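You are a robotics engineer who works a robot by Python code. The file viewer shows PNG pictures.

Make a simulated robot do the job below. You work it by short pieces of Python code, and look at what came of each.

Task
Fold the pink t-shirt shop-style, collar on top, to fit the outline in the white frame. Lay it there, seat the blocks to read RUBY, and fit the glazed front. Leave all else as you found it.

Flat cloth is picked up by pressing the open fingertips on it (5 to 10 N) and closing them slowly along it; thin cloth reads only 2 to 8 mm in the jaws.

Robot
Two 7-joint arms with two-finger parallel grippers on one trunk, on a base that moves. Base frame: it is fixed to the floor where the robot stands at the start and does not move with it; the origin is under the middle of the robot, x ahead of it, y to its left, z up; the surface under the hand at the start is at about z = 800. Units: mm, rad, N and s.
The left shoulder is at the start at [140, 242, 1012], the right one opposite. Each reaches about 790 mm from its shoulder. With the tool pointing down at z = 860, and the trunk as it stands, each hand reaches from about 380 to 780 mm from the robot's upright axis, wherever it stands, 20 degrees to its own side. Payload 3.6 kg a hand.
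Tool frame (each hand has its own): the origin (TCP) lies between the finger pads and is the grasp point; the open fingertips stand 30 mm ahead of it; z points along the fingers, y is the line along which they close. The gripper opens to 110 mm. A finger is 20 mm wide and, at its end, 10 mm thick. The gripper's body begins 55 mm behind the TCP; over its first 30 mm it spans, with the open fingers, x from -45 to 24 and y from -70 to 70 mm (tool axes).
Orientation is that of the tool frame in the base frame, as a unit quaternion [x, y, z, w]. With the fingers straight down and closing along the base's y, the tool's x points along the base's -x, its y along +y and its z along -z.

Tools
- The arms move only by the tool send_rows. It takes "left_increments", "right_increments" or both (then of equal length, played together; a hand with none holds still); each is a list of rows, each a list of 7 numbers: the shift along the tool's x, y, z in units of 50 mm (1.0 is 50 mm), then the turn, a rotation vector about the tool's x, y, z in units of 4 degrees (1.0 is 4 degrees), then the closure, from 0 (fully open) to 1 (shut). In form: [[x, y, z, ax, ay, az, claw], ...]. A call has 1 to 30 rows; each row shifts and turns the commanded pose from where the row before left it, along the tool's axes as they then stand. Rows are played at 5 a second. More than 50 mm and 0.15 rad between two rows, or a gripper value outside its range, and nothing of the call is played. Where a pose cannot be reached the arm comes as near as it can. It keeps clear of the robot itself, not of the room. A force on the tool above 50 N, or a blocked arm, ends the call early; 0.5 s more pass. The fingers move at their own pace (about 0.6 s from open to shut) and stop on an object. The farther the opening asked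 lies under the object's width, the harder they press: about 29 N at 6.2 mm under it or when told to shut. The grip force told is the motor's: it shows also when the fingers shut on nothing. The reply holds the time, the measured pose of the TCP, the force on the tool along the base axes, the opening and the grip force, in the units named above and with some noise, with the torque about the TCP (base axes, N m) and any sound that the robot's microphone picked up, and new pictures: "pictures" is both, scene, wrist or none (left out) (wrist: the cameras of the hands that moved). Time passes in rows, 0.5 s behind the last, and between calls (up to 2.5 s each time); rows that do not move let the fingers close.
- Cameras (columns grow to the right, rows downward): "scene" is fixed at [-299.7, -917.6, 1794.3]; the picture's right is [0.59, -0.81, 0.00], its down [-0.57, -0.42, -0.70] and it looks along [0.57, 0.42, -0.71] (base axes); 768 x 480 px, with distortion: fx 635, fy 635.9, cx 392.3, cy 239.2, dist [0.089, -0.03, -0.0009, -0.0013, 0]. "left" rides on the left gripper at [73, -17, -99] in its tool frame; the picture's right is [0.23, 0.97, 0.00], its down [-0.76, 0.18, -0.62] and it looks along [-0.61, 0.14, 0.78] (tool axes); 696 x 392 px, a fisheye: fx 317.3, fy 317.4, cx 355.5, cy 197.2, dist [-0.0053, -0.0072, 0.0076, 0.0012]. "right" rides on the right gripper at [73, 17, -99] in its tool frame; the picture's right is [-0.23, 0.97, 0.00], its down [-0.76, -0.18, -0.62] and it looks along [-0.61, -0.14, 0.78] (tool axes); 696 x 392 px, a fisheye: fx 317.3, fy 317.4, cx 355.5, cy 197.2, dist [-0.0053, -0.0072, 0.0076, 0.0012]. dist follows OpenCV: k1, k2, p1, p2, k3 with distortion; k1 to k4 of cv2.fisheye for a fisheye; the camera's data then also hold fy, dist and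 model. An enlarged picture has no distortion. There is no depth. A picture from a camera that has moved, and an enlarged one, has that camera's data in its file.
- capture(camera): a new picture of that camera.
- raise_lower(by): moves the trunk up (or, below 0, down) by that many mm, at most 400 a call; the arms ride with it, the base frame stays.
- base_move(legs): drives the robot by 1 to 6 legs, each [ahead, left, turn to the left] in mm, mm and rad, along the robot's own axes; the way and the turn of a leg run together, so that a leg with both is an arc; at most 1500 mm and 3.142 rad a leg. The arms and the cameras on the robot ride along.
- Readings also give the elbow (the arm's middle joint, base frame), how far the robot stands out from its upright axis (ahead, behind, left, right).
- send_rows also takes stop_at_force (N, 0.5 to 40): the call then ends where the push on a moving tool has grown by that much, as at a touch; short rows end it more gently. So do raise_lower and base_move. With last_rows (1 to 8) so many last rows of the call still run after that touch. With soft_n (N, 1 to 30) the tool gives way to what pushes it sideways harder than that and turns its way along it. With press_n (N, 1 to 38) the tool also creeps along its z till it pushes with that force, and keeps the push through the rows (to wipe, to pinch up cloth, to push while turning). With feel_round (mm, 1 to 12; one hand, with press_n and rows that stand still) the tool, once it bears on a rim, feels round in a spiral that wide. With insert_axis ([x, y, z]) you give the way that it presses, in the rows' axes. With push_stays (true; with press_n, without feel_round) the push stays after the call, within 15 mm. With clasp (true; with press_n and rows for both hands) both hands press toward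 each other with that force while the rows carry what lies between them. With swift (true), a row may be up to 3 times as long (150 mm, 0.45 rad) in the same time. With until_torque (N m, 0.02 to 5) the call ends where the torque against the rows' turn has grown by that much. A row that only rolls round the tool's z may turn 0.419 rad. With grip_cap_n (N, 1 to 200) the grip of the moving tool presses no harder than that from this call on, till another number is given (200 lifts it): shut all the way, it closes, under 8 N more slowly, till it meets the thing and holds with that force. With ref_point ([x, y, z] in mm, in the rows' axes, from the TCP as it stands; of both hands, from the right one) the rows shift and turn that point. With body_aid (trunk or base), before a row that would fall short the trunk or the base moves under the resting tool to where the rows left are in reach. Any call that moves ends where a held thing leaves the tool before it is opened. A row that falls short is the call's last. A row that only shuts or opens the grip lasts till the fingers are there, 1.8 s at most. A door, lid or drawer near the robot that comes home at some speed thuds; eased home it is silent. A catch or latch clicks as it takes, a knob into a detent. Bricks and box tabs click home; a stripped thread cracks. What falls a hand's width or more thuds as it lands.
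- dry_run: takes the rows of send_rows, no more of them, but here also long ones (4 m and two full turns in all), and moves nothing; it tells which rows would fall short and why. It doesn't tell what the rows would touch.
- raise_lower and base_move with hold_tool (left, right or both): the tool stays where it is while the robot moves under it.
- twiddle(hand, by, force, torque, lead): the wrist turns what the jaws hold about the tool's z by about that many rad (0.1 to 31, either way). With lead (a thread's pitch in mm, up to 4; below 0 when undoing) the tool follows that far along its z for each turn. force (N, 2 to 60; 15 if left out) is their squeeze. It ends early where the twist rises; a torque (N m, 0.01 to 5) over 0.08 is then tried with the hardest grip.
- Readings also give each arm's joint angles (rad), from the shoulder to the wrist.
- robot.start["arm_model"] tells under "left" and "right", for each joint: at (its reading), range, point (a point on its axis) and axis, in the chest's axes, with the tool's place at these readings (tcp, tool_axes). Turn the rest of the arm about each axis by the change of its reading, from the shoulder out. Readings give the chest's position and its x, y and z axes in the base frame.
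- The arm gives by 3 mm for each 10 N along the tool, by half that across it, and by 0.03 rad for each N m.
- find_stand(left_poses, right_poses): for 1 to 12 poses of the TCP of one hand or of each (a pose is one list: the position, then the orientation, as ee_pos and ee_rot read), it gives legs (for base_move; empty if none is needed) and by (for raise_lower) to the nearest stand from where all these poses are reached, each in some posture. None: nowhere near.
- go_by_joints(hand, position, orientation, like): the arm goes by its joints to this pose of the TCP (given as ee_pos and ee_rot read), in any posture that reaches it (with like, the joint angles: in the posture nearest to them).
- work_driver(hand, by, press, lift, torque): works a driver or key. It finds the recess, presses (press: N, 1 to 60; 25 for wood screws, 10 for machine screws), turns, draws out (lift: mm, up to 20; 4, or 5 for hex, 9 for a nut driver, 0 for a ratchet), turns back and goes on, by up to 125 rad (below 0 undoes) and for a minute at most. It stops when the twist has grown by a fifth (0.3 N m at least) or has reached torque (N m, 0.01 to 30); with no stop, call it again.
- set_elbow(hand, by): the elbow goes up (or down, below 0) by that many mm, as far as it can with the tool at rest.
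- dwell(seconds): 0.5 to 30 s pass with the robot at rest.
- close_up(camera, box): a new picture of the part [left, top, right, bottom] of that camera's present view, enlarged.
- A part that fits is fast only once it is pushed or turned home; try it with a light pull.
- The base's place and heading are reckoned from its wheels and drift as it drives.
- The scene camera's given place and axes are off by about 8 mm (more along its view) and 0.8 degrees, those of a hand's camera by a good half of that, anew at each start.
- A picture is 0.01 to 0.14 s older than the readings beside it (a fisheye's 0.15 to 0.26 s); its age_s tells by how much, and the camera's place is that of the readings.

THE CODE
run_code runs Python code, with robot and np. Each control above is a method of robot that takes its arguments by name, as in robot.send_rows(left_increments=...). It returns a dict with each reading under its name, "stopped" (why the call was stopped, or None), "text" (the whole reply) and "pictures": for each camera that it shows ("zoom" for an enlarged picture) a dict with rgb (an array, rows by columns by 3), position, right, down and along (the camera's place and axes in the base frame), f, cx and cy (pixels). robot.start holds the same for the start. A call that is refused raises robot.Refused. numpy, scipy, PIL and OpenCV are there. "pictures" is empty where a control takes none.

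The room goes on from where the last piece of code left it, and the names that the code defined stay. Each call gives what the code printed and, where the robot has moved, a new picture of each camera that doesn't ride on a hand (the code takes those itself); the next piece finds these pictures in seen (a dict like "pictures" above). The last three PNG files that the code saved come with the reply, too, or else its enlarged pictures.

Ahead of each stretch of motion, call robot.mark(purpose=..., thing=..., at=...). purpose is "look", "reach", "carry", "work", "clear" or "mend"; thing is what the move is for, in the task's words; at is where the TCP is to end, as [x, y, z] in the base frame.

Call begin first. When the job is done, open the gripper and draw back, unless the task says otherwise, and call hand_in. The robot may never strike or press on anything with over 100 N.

Request:
begin()

```text
The code runs in /workdir/runs/start0.
t: 0.0
left_ee_pos: [446.4, -12.2, 969.0]
left_ee_rot: [0.001, 1.0, 0.004, -0.002]
left_force: [0.0, 0.0, 0.0]
left_moment: [0.0, 0.0, 0.0]
left_finger_gap: 109.9
left_finger_force: 0.0
left_joint angles: [2.424, 0.195, -1.641, 1.77, 2.653, -1.838, 2.119]
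left_elbow: [411.9, 274.1, 1162.9]
right_ee_pos: [314.8, -428.8, 929.3]
right_ee_rot: [0.001, 1.0, -0.004, 0.0]
right_force: [0.0, 0.0, 0.0]
right_moment: [0.0, 0.0, 0.0]
right_finger_gap: 109.9
right_finger_force: 0.1
right_joint angles: [0.909, 2.405, -0.599, 2.386, 2.56, -1.414, 0.627]
right_elbow: [41.9, -462.9, 1210.9]
trunk travel left (down, up): [-132.0, 631.0]
robot x, y, heading: [-0.8, 2.2, -0.002]
stands out: [510.0, 270.0, 330.0, 540.0]
chest position: [121.3, -0.2, 1018.8]
chest axes: [[0.9418, 0.0001, -0.3361], [-0.0001, 1.0, 0.0002], [0.3361, -0.0002, 0.9418]]
at 0 s; pictures: scene
```

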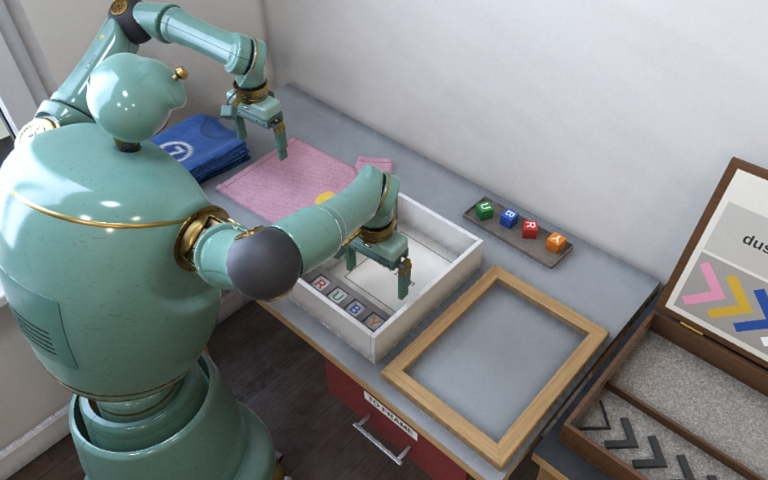

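```python
import cv2, json
from PIL import Image
print(robot.start.keys())
print(robot.start["arm_model"])
P={}
for c in ["scene","left","right"]:
    r=robot.capture(camera=c)
    p=r["pictures"][c]; P[c]=p
    print(c,{k:v for k,v in p.items() if k!="rgb"})
    Image.fromarray(p["rgb"]).resize((p["rgb"].shape[1]*2,p["rgb"].shape[0]*2),Image.LANCZOS).save(f"{c}0.png")
```

```text
dict_keys(['stopped', 'text', 't', 'left_ee_pos', 'left_ee_rot', 'left_force', 'left_moment', 'left_finger_gap', 'left_finger_force', 'left_joint angles', 'left_elbow', 'right_ee_pos', 'right_ee_rot', 'right_force', 'right_moment', 'right_finger_gap', 'right_finger_force', 'right_joint angles', 'right_elbow', 'trunk travel left (down, up)', 'robot x, y, heading', 'stands out', 'chest position', 'chest axes', 'pictures', 'arm_model'])
{'left': {'at': [2.42479, 0.19548, -1.63974, 1.76976, 2.65307, -1.83801, 2.11866], 'range': [[-1.15192, 2.96706], [-0.40143, 2.56563], [-2.56563, 2.56563], [0.03491, 2.51327], [-2.86234, 2.86234], [-2.86234, 2.86234], [-3.00197, 3.00197]], 'point': [[19.3, 173.9, 0.1], [19.3, 241.9, 0.1], [79.6, 260.1, 69.3], [225.5, 274.0, 233.9], [249.4, 181.9, 251.2], [258.9, -13.5, 242.0], [277.2, -13.0, 190.1]], 'axis': [[-0.0001, -1.0, 0.0002], [-0.7542, 0.0002, 0.6566], [-0.6441, -0.1943, -0.7399], [0.7437, 0.0675, -0.6651], [-0.0482, 0.9977, 0.0473], [-0.8637, 0.4487, 0.2294], [-0.3331, -0.0085, 0.9429]], 'slides': [False, False, False, False, False, False, False], 'tcp': [322.2, -11.8, 62.8], 'tool_axes': [[-0.9429, 0.0026, -0.333], [-0.0004, 1.0, 0.0089], [0.3331, 0.0085, -0.9429]]}, 'right': {'at': [0.90844, 2.40506, -0.59795, 2.38499, 2.56057, -1.41302, 0.6271], 'range': [[-1.15192, 2.96706], [-0.40143, 2.56563], [-2.56563, 2.56563], [0.03491, 2.51327], [-2.86234, 2.86234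], [-2.86234, 2.86234], [-3.00197, 3.00197]], 'point': [[19.3, -173.5, 0.1], [19.3, -241.5, 0.2], [-35.4, -304.4, 42.8], [-139.5, -463.2, 154.5], [-44.0, -466.9, 168.5], [147.6, -427.3, 160.1], [166.1, -427.6, 108.3]], 'axis': [[-0.0001, -1.0, 0.0002], [-0.6145, -0.0001, -0.7889], [-0.5845, -0.6716, 0.4553], [-0.0921, 0.6125, 0.7851], [0.9784, 0.2022, -0.043], [0.644, -0.7054, -0.2961], [0.3362, -0.0068, -0.9418]], 'slides': [False, False, False, False, False, False, False], 'tcp': [211.5, -428.6, -18.8], 'tool_axes': [[-0.9418, 0.0017, -0.3362], [0.0039, 1.0, -0.0058], [0.3362, -0.0068, -0.9418]]}}
scene {'position': array([-299.7, -917.6, 1794.3]), 'right': array([ 0.5895, -0.8077,  0.    ]), 'down': array([-0.5731, -0.4183, -0.7047]), 'along': array([ 0.5692,  0.4154, -0.7095]), 'f': 635.0, 'cx': 392.3, 'cy': 239.2, 'fy': 635.9, 'dist': array([ 0.089 , -0.03  , -0.0009, -0.0013,  0.    ]), 'model': 'radial', 'age_s': 0.096}
left {'position': array([ 373.4,  -29.9, 1068.3]), 'right': array([-0.2241,  0.9745,  0.0103]), 'down': array([0.7634, 0.1689, 0.6234]), 'along': array([ 0.6057,  0.1476, -0.7819]), 'f': 317.3, 'cx': 355.5, 'cy': 197.2, 'fy': 317.4, 'dist': array([-0.0053, -0.0072,  0.0076,  0.0012]), 'model': 'fisheye', 'age_s': 0.215}
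right {'position': array([ 242.4, -411.7, 1027.7]), 'right': array([ 0.2295,  0.9733, -0.0048]), 'down': array([ 0.7604, -0.1764,  0.625 ]), 'along': array([ 0.6075, -0.147 , -0.7806]), 'f': 317.3, 'cx': 355.5, 'cy': 197.2, 'fy': 317.4, 'dist': array([-0.0053, -0.0072,  0.0076,  0.0012]), 'model': 'fisheye', 'age_s': 0.255}
at 0 s; pictures: scene0.png, left0.png, right0.png
```

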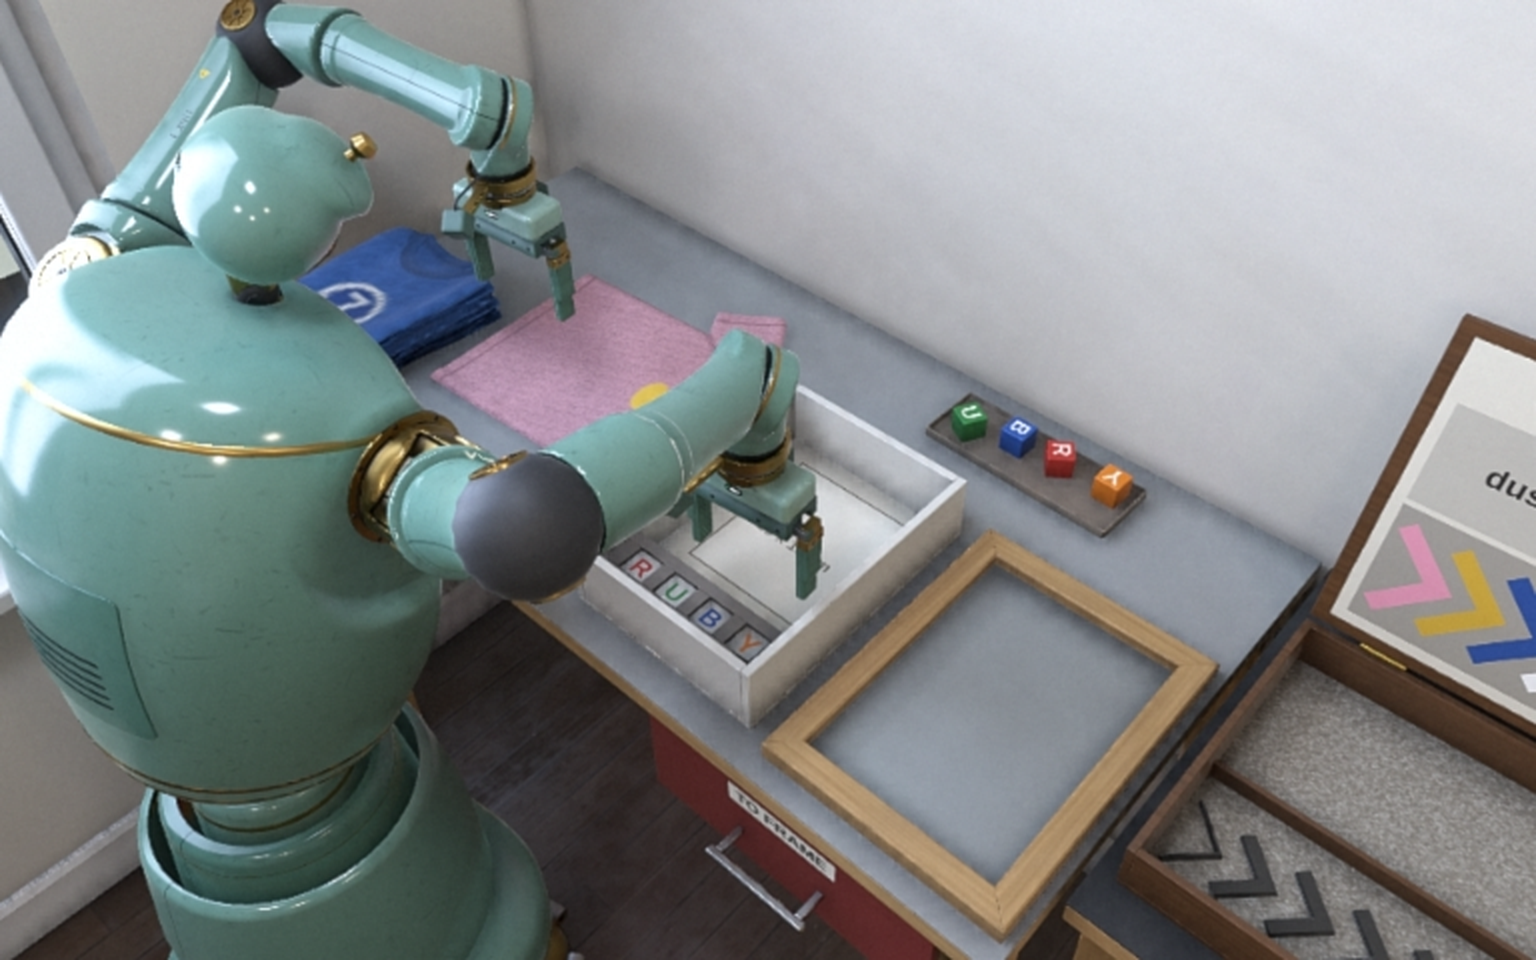

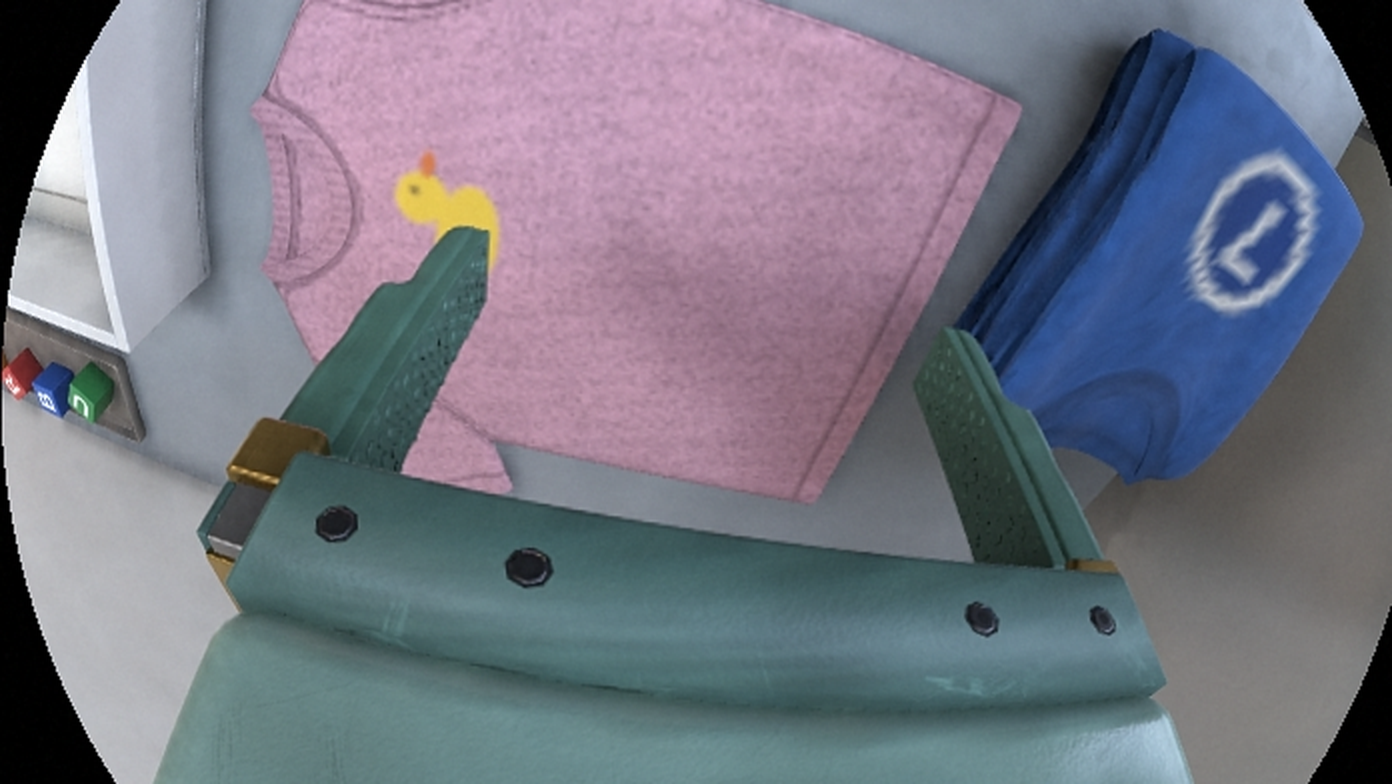

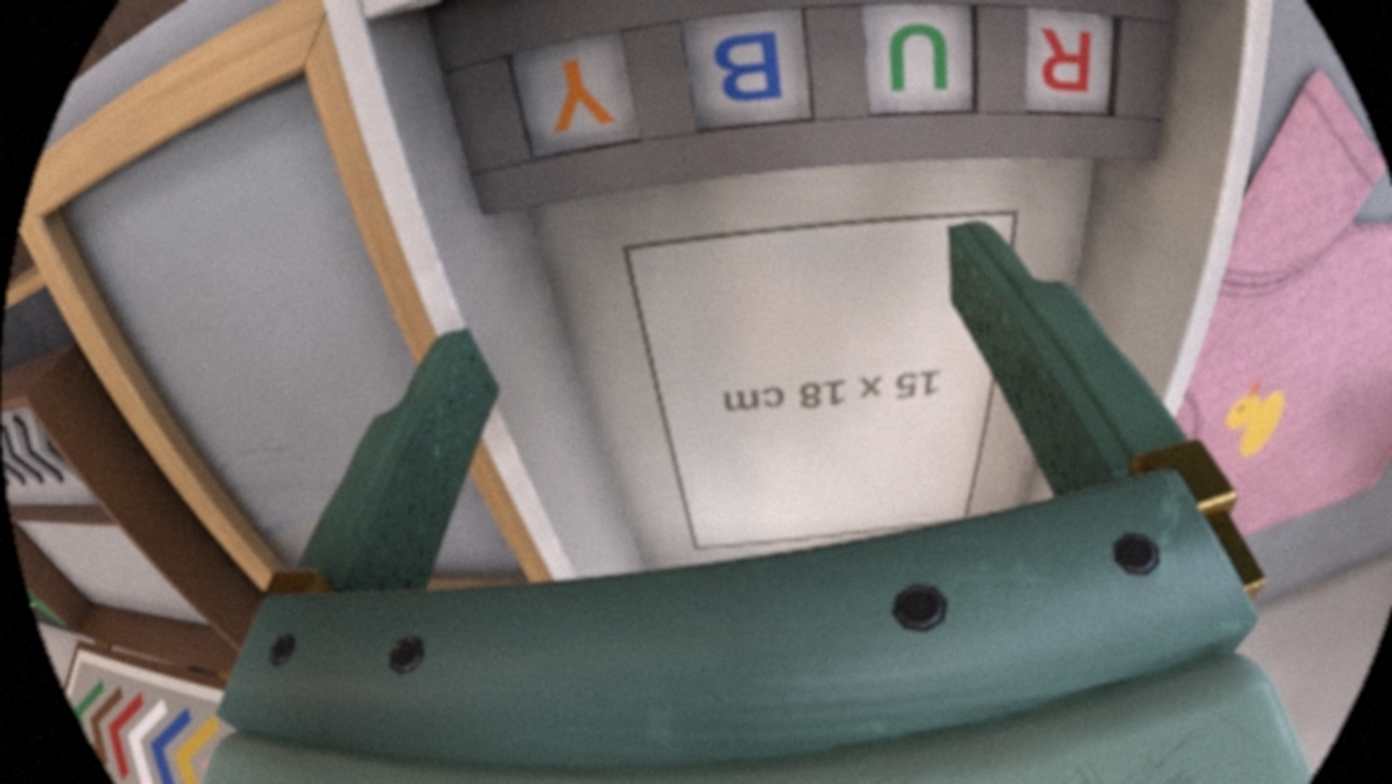

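```python
lib = r'''
import numpy as np, cv2
from PIL import Image, ImageDraw
from scipy.spatial.transform import Rotation as Rot, Slerp
def proj(p, X):
    X=np.asarray(X,float); sh=X.shape[:-1]; X=X.reshape(-1,3)-np.array(p["position"])
    R=np.array([p["right"],p["down"],p["along"]]); c=X@R.T
    fx=p["f"]; fy=p.get("fy",fx) or fx; d=p.get("dist",None); m=p.get("model",None)
    if d is None or m is None or m=="pinhole":
        u=c[:,0]/c[:,2]; v=c[:,1]/c[:,2]; bad=c[:,2]<=0
    elif m=="fisheye":
        r=np.hypot(c[:,0],c[:,1]); th=np.arctan2(r,c[:,2])
        td=th*(1+d[0]*th**2+d[1]*th**4+d[2]*th**6+d[3]*th**8)
        u=td*c[:,0]/np.maximum(r,1e-9); v=td*c[:,1]/np.maximum(r,1e-9); bad=th>1.4
    else:
        x=c[:,0]/c[:,2]; y=c[:,1]/c[:,2]; r2=x*x+y*y
        k=1+d[0]*r2+d[1]*r2**2+d[4]*r2**3
        u=x*k+2*d[2]*x*y+d[3]*(r2+2*x*x); v=y*k+d[2]*(r2+2*y*y)+2*d[3]*x*y; bad=(c[:,2]<=0)|(r2>1.2)
    o=np.stack([fx*u+p["cx"],fy*v+p["cy"]],-1); o[bad]=-1e4
    return o.reshape(sh+(2,))
def ray(p,uv):
    fx=p["f"]; fy=p.get("fy",fx) or fx; d=p.get("dist",None); m=p.get("model",None)
    u=(uv[0]-p["cx"])/fx; v=(uv[1]-p["cy"])/fy
    if d is None or m is None or m=="pinhole": c=np.array([u,v,1.])
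    elif m=="fisheye":
        td=np.hypot(u,v); th=td
        for _ in range(30): th=td/(1+d[0]*th**2+d[1]*th**4+d[2]*th**6+d[3]*th**8)
        c=np.array([np.sin(th)*u/max(td,1e-9),np.sin(th)*v/max(td,1e-9),np.cos(th)])
    else:
        x,y=u,v
        for _ in range(30):
            r2=x*x+y*y; k=1+d[0]*r2+d[1]*r2**2+d[4]*r2**3
            x=(u-(2*d[2]*x*y+d[3]*(r2+2*x*x)))/k; y=(v-(d[2]*(r2+2*y*y)+2*d[3]*x*y))/k
        c=np.array([x,y,1.])
    w=np.array([p["right"],p["down"],p["along"]]).T@c
    return np.array(p["position"],float), w/np.linalg.norm(w)
def onz(p,uv,z):
    o,w=ray(p,uv); return o+w*(z-o[2])/w[2]
def tri(obs):
    A=np.zeros((3,3)); b=np.zeros(3); L=[]
    for p,uv in obs:
        o,w=ray(p,uv); M=np.eye(3)-np.outer(w,w); A+=M; b+=M@o; L.append((o,M))
    X=np.linalg.solve(A,b); return X,[round(float(np.linalg.norm(M@(X-o))),1) for o,M in L]
def ortho(p,z,xr,yr,s=2.0,grid=50,name=None,marks=None,lines=None,gain=1.0):
    # top view: up is +x, left is +y
    H=int((xr[1]-xr[0])*s); W=int((yr[1]-yr[0])*s)
    xs=xr[1]-(np.arange(H)+.5)/s; ys=yr[1]-(np.arange(W)+.5)/s
    X=np.stack([np.repeat(xs[:,None],W,1),np.repeat(ys[None],H,0),np.full((H,W),float(z))],-1)
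    uv=proj(p,X).astype(np.float32)
    im=cv2.remap(np.ascontiguousarray(p["rgb"]),uv[...,0],uv[...,1],cv2.INTER_CUBIC)
    if gain!=1: im=np.clip(im*gain,0,255).astype(np.uint8)
    raw=im.copy()
    if grid:
        ov=im.copy()
        for x in range(int(np.ceil(xr[0]/grid))*grid,int(xr[1])+1,grid):
            r=int(round((xr[1]-x)*s-.5)); cv2.line(ov,(0,r),(W,r),(0,255,255),1)
        for y in range(int(np.ceil(yr[0]/grid))*grid,int(yr[1])+1,grid):
            c=int(round((yr[1]-y)*s-.5)); cv2.line(ov,(c,0),(c,H),(0,255,255),1)
        im=cv2.addWeighted(ov,.35,im,.65,0)
        for x in range(int(np.ceil(xr[0]/grid))*grid,int(xr[1])+1,grid):
            r=int((xr[1]-x)*s); cv2.putText(im,str(x),(2,r-2),0,.45,(255,255,0),1,cv2.LINE_AA)
        for y in range(int(np.ceil(yr[0]/grid))*grid,int(yr[1])+1,grid):
            c=int((yr[1]-y)*s); cv2.putText(im,str(y),(c+2,12),0,.45,(255,255,0),1,cv2.LINE_AA)
    f=lambda m:(int(round((yr[1]-m[1])*s-.5)),int(round((xr[1]-m[0])*s-.5)))
    for m in (marks or []): cv2.drawMarker(im,f(m),(255,0,0),cv2.MARKER_CROSS,12,1)
    for l in (lines or []):
        for a,b in zip(l[:-1],l[1:]): cv2.line(im,f(a),f(b),(255,0,0),1,cv2.LINE_AA)
    if name: Image.fromarray(im).save(name)
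    return raw if not grid else im
def big(p,name,k=2,box=None):
    im=p["rgb"]
    if box: im=im[box[1]:box[3],box[0]:box[2]]
    Image.fromarray(im).resize((int(im.shape[1]*k),int(im.shape[0]*k)),Image.LANCZOS).save(name)
'''
open("lib.py","w").write(lib); exec(lib)
ortho(P["scene"],800,(150,850),(-950,450),1.1,name="a.png")
ortho(P["left"],800,(150,800),(-350,400),1.6,name="b.png")
ortho(P["right"],800,(150,800),(-750,100),1.6,name="c.png")
```

```text
at 0 s; pictures: a.png, b.png, c.png
```

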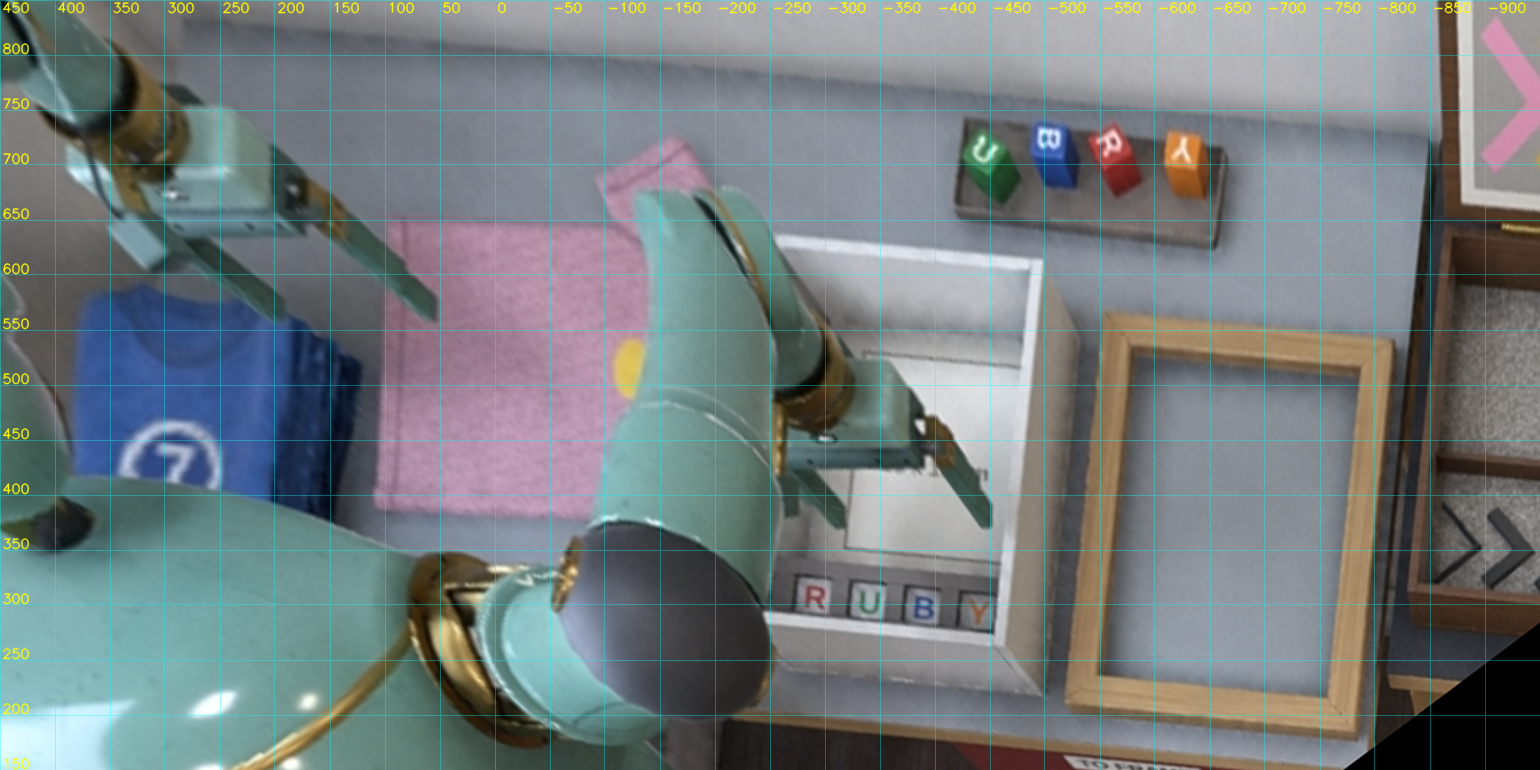

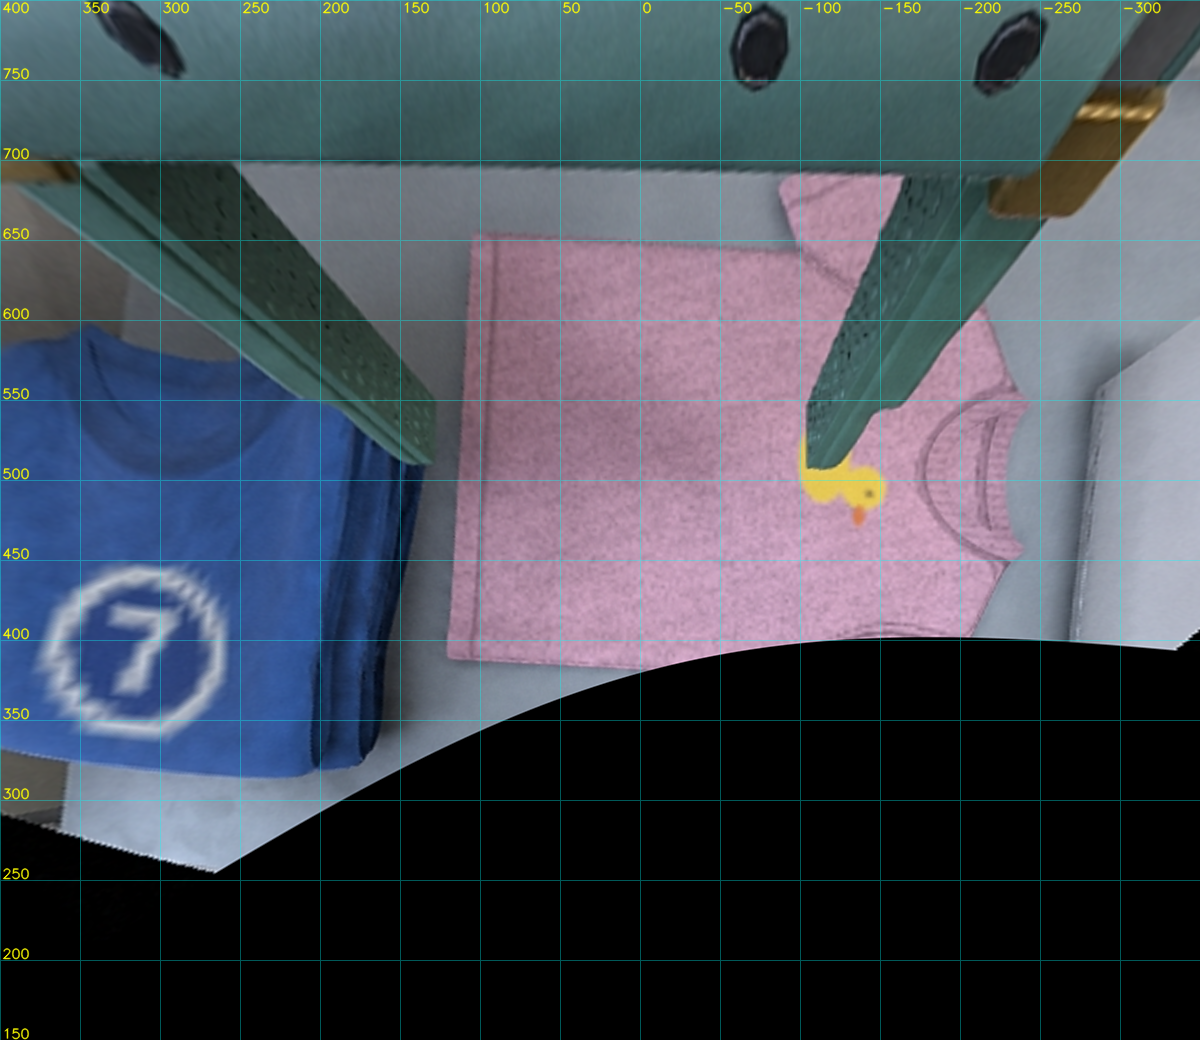

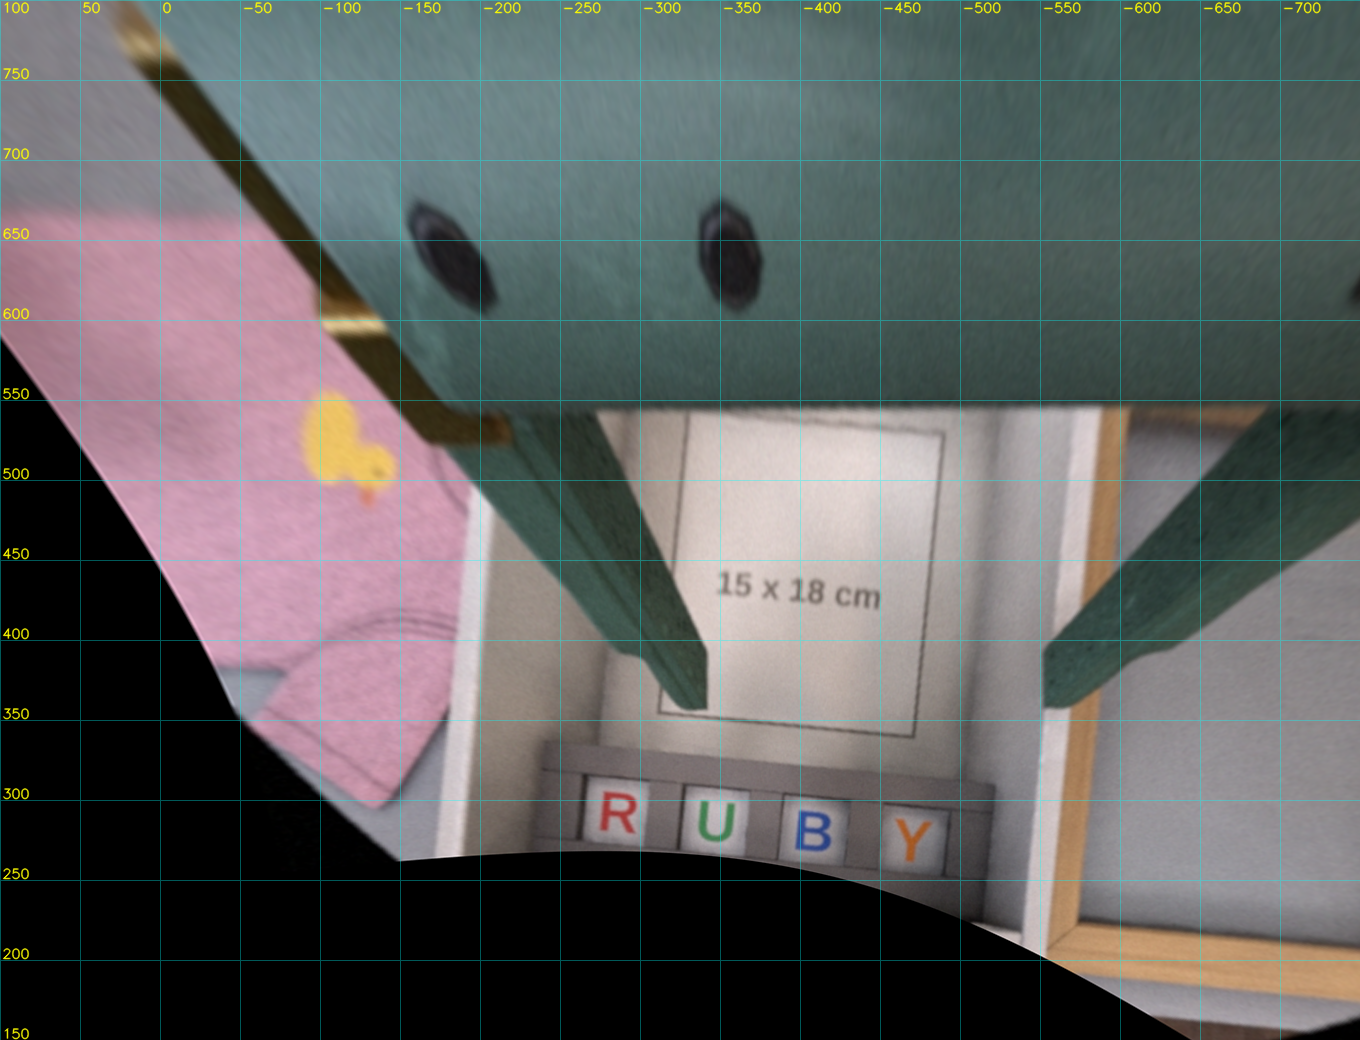

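```python
Z={}
for n,c,b in [("fr","scene",[270,170,500,380]),("gl","scene",[370,250,620,480]),("bl","scene",[455,185,585,275])]:
    r=robot.close_up(camera=c,box=b); Z[n]=r["pictures"]["zoom"]
    print(n,{k:(v if k!="rgb" else v.shape) for k,v in Z[n].items()})
    big(Z[n],n+".png",1.6)
```

```text
fr {'position': array([-299.7, -917.6, 1794.3]), 'right': array([ 0.5895, -0.8077,  0.    ]), 'down': array([-0.5731, -0.4183, -0.7047]), 'along': array([ 0.5692,  0.4154, -0.7095]), 'f': 1458.1, 'cx': 400.4, 'cy': 158.3, 'age_s': 0.096, 'rgb': (480, 768, 3)}
gl {'position': array([-299.7, -917.6, 1794.3]), 'right': array([ 0.5895, -0.8077,  0.    ]), 'down': array([-0.5731, -0.4183, -0.7047]), 'along': array([ 0.5692,  0.4154, -0.7095]), 'f': 1342.3, 'cx': 169.0, 'cy': -22.8, 'age_s': 0.096, 'rgb': (480, 768, 3)}
bl {'position': array([-299.7, -917.6, 1794.3]), 'right': array([ 0.5895, -0.8077,  0.    ]), 'down': array([-0.5731, -0.4183, -0.7047]), 'along': array([ 0.5692,  0.4154, -0.7095]), 'f': 3396.6, 'cx': -295.6, 'cy': 288.8, 'age_s': 0.096, 'rgb': (480, 768, 3)}
at 0 s; pictures: fr.png, gl.png, bl.png
```

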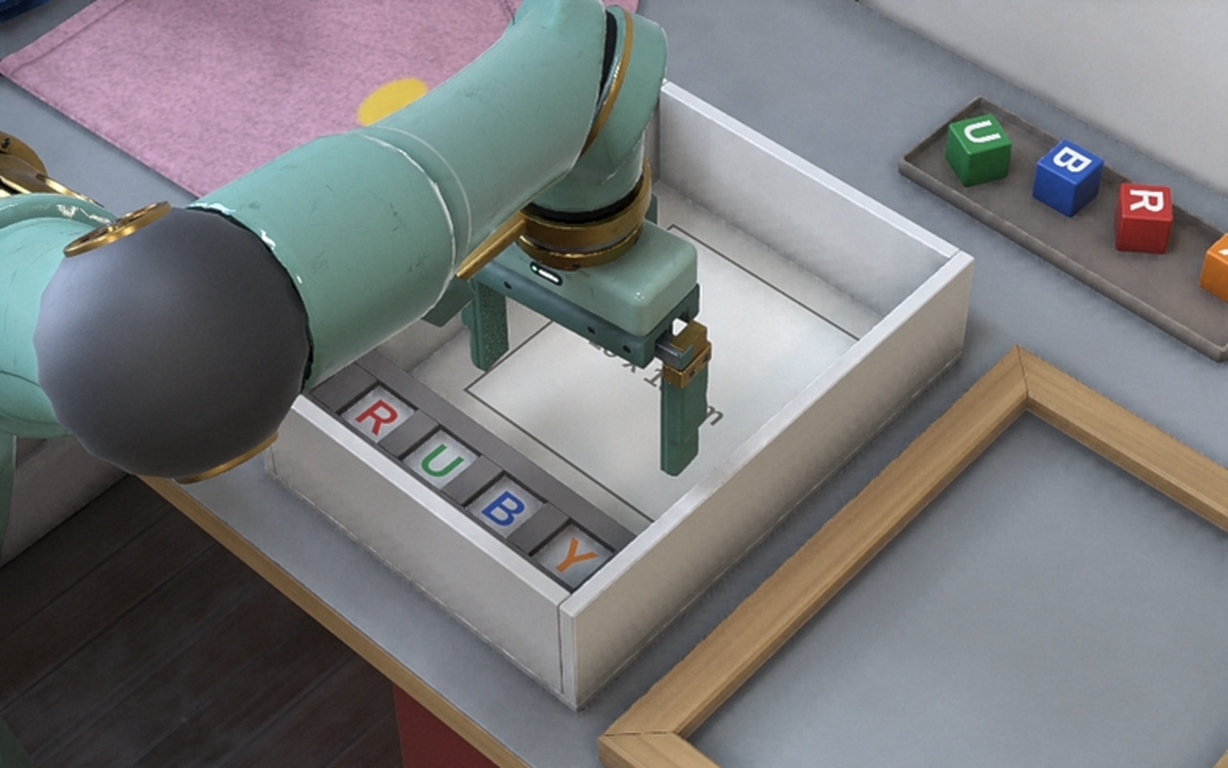

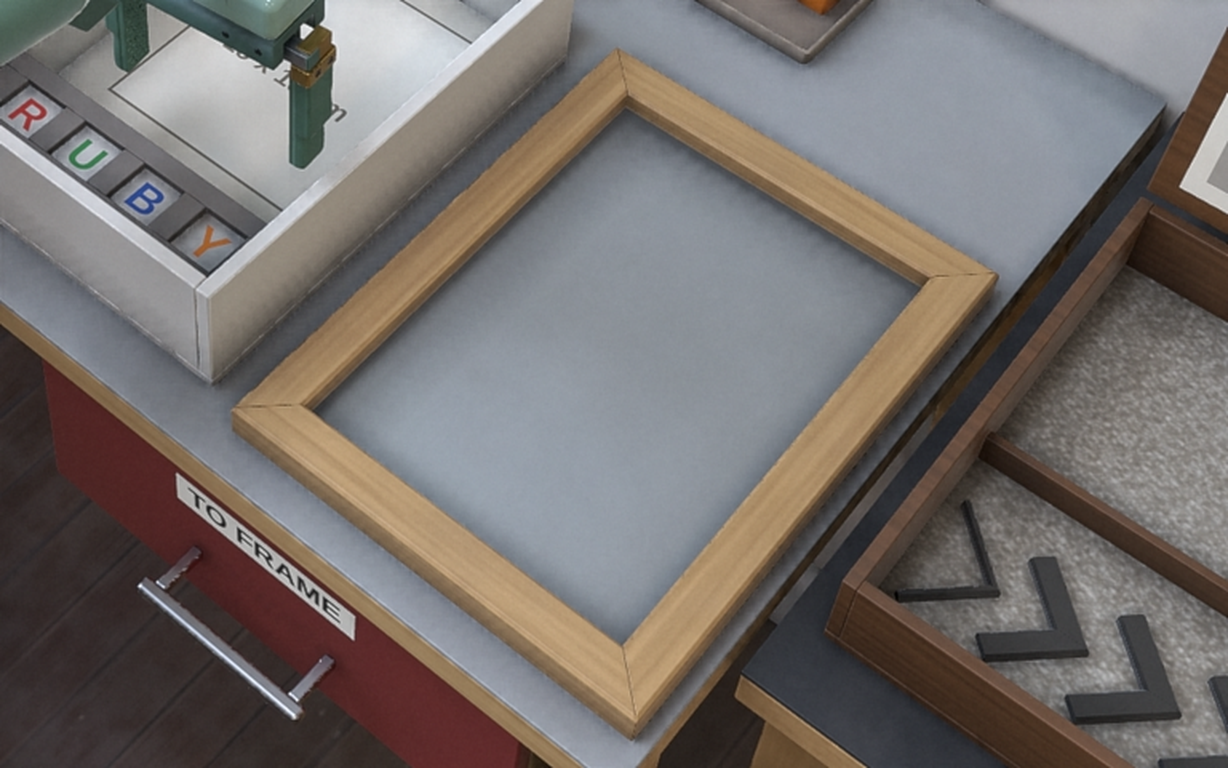

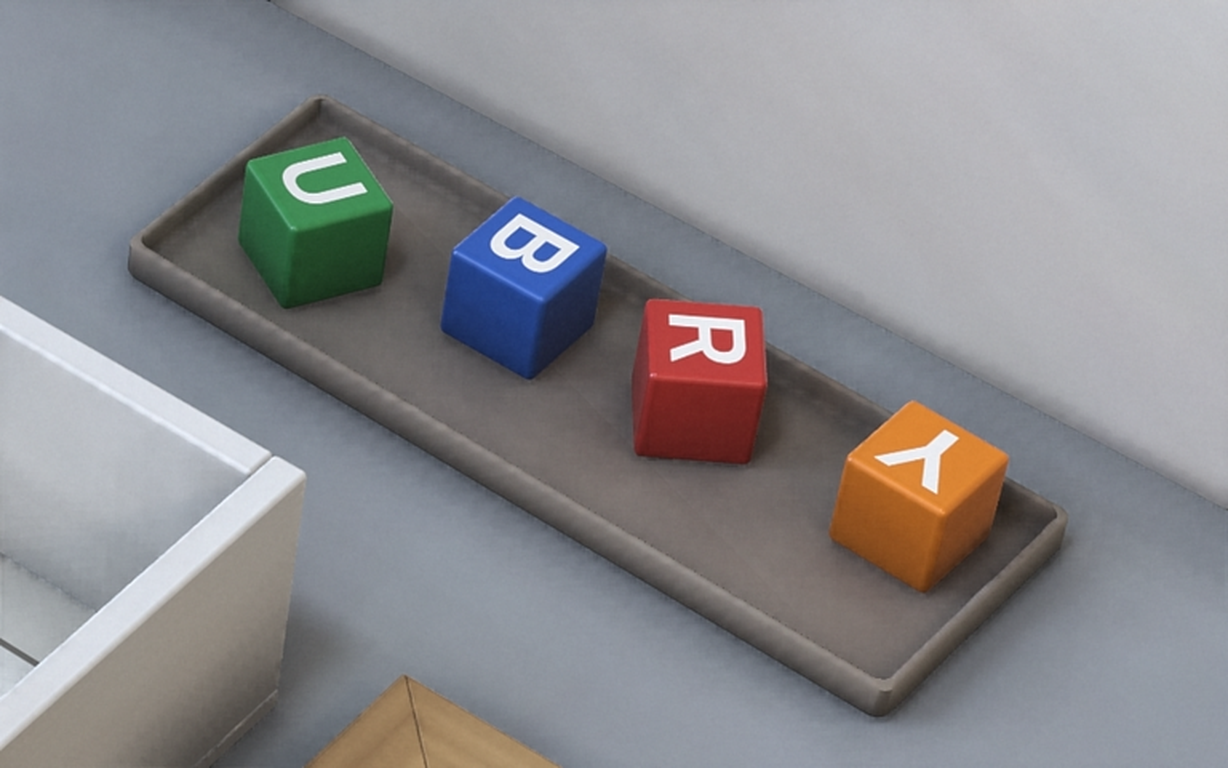

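```python
for n,c,b in [("col","left",[100,0,290,190]),("blue","left",[440,0,696,260]),("sh","scene",[140,100,400,240])]:
    r=robot.close_up(camera=c,box=b); Z[n]=r["pictures"]["zoom"]
    big(Z[n],n+".png",1.6)
```

```text
at 0 s; pictures: col.png, blue.png, sh.png
```

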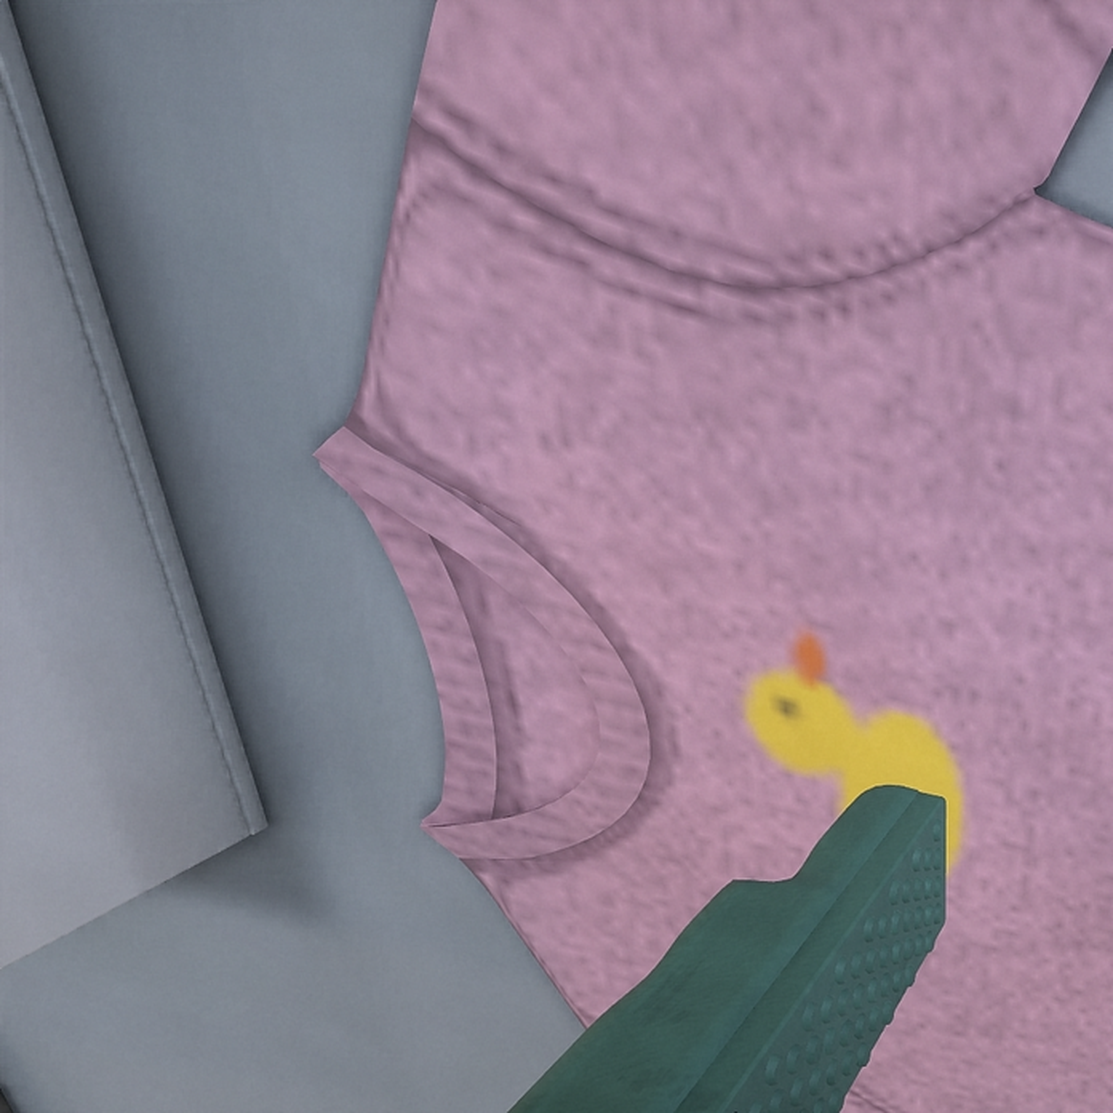

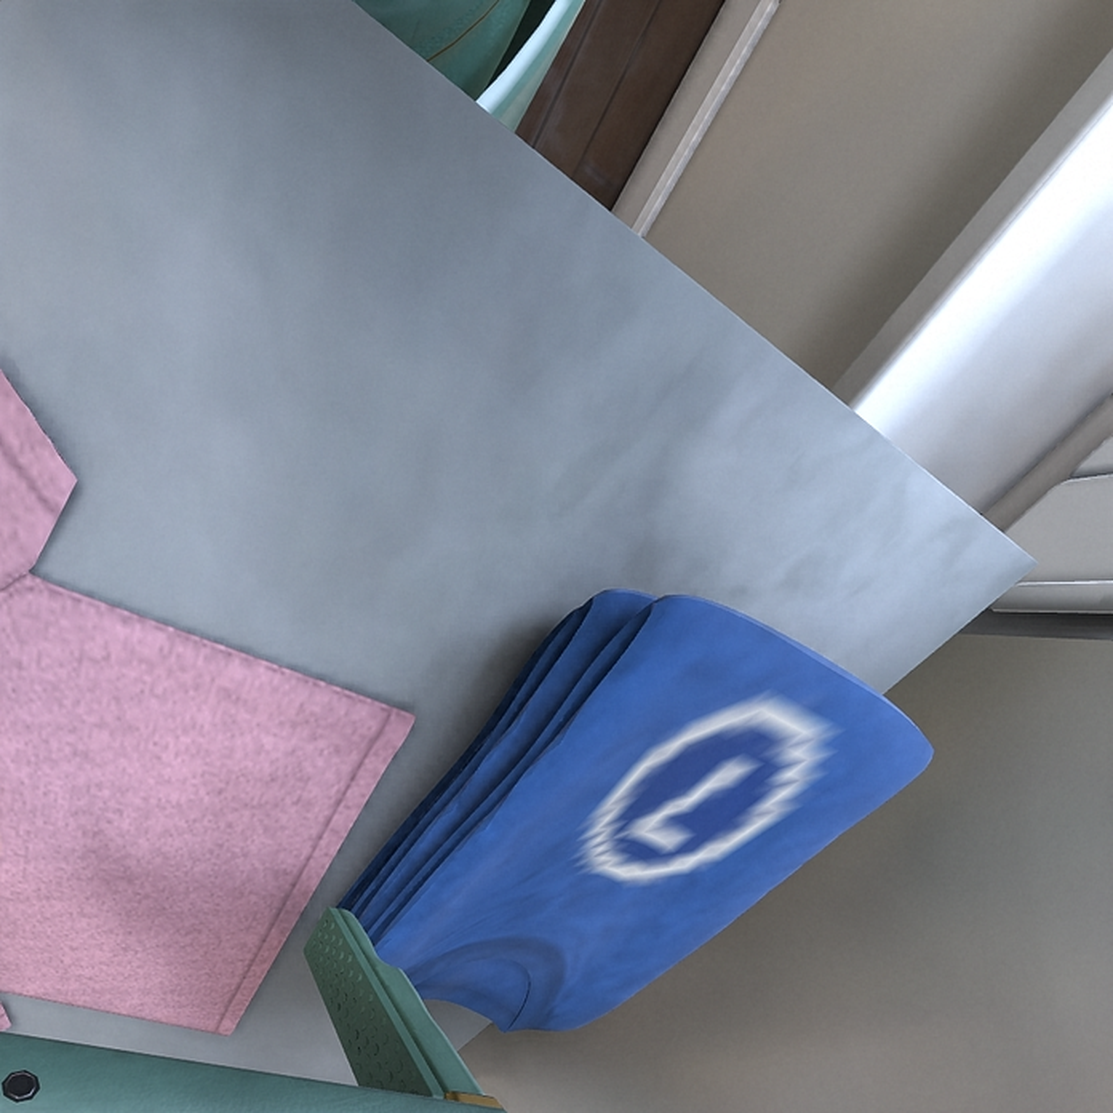

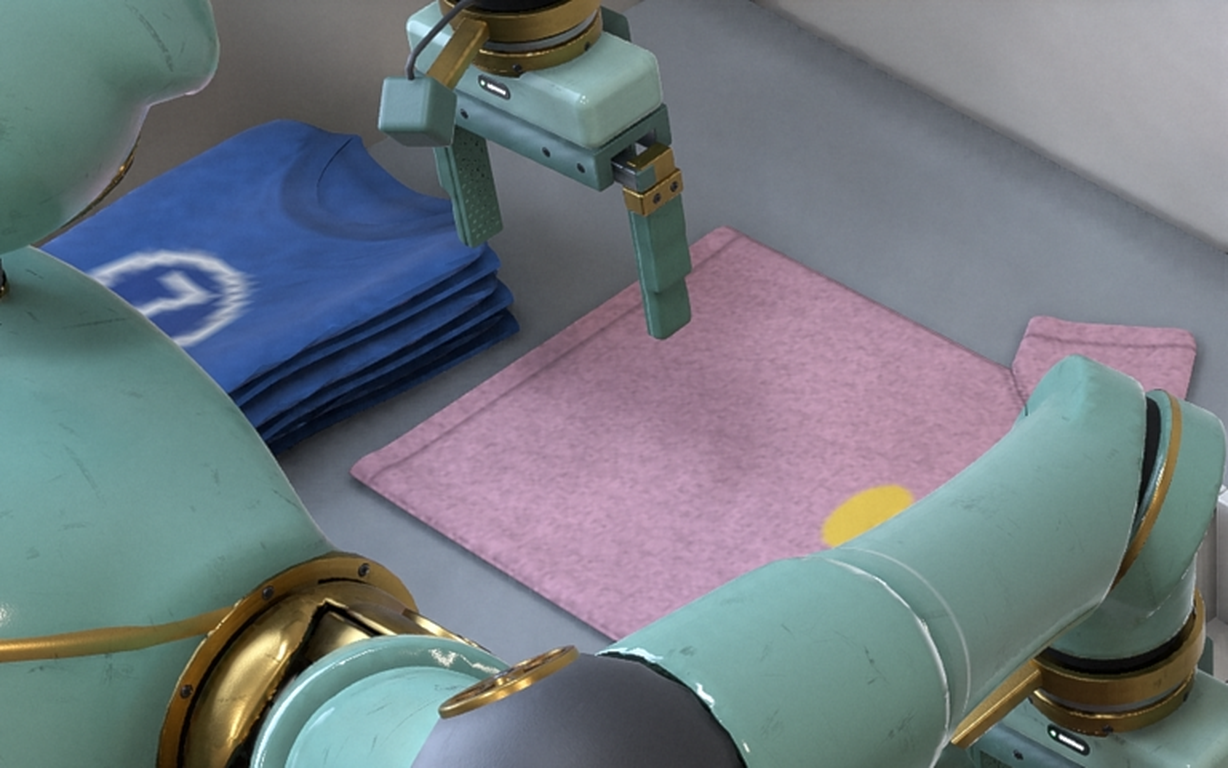

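```python
for n,c,b in [("l1","left",[120,0,520,270]),("r1","right",[160,0,640,300]),("r2","right",[0,0,300,300])]:
    r=robot.close_up(camera=c,box=b); Z[n]=r["pictures"]["zoom"]
    print(n,{k:(v if k!="rgb" else v.shape) for k,v in Z[n].items()})
ortho(Z["l1"],803,(230,780),(-330,230),2.2,name="a.png")
big(Z["r1"],"b.png",2)
big(Z["r2"],"c.png",1.6)
```

```text
l1 {'position': array([ 373.4,  -29.9, 1068.3]), 'right': array([-0.2241,  0.9745,  0.0103]), 'down': array([0.7634, 0.1689, 0.6234]), 'along': array([ 0.6057,  0.1476, -0.7819]), 'f': 386.8, 'cx': 434.3, 'cy': 473.2, 'age_s': 0.215, 'rgb': (696, 696, 3)}
r1 {'position': array([ 242.4, -411.7, 1027.7]), 'right': array([ 0.2295,  0.9733, -0.0048]), 'down': array([ 0.7604, -0.1764,  0.625 ]), 'along': array([ 0.6075, -0.147 , -0.7806]), 'f': 285.9, 'cx': 242.9, 'cy': 435.8, 'age_s': 0.255, 'rgb': (696, 696, 3)}
r2 {'position': array([ 242.4, -411.7, 1027.7]), 'right': array([ 0.2295,  0.9733, -0.0048]), 'down': array([ 0.7604, -0.1764,  0.625 ]), 'along': array([ 0.6075, -0.147 , -0.7806]), 'f': 162.3, 'cx': 347.9, 'cy': 347.9, 'age_s': 0.255, 'rgb': (696, 696, 3)}
at 0 s; pictures: a.png, b.png, c.png
```

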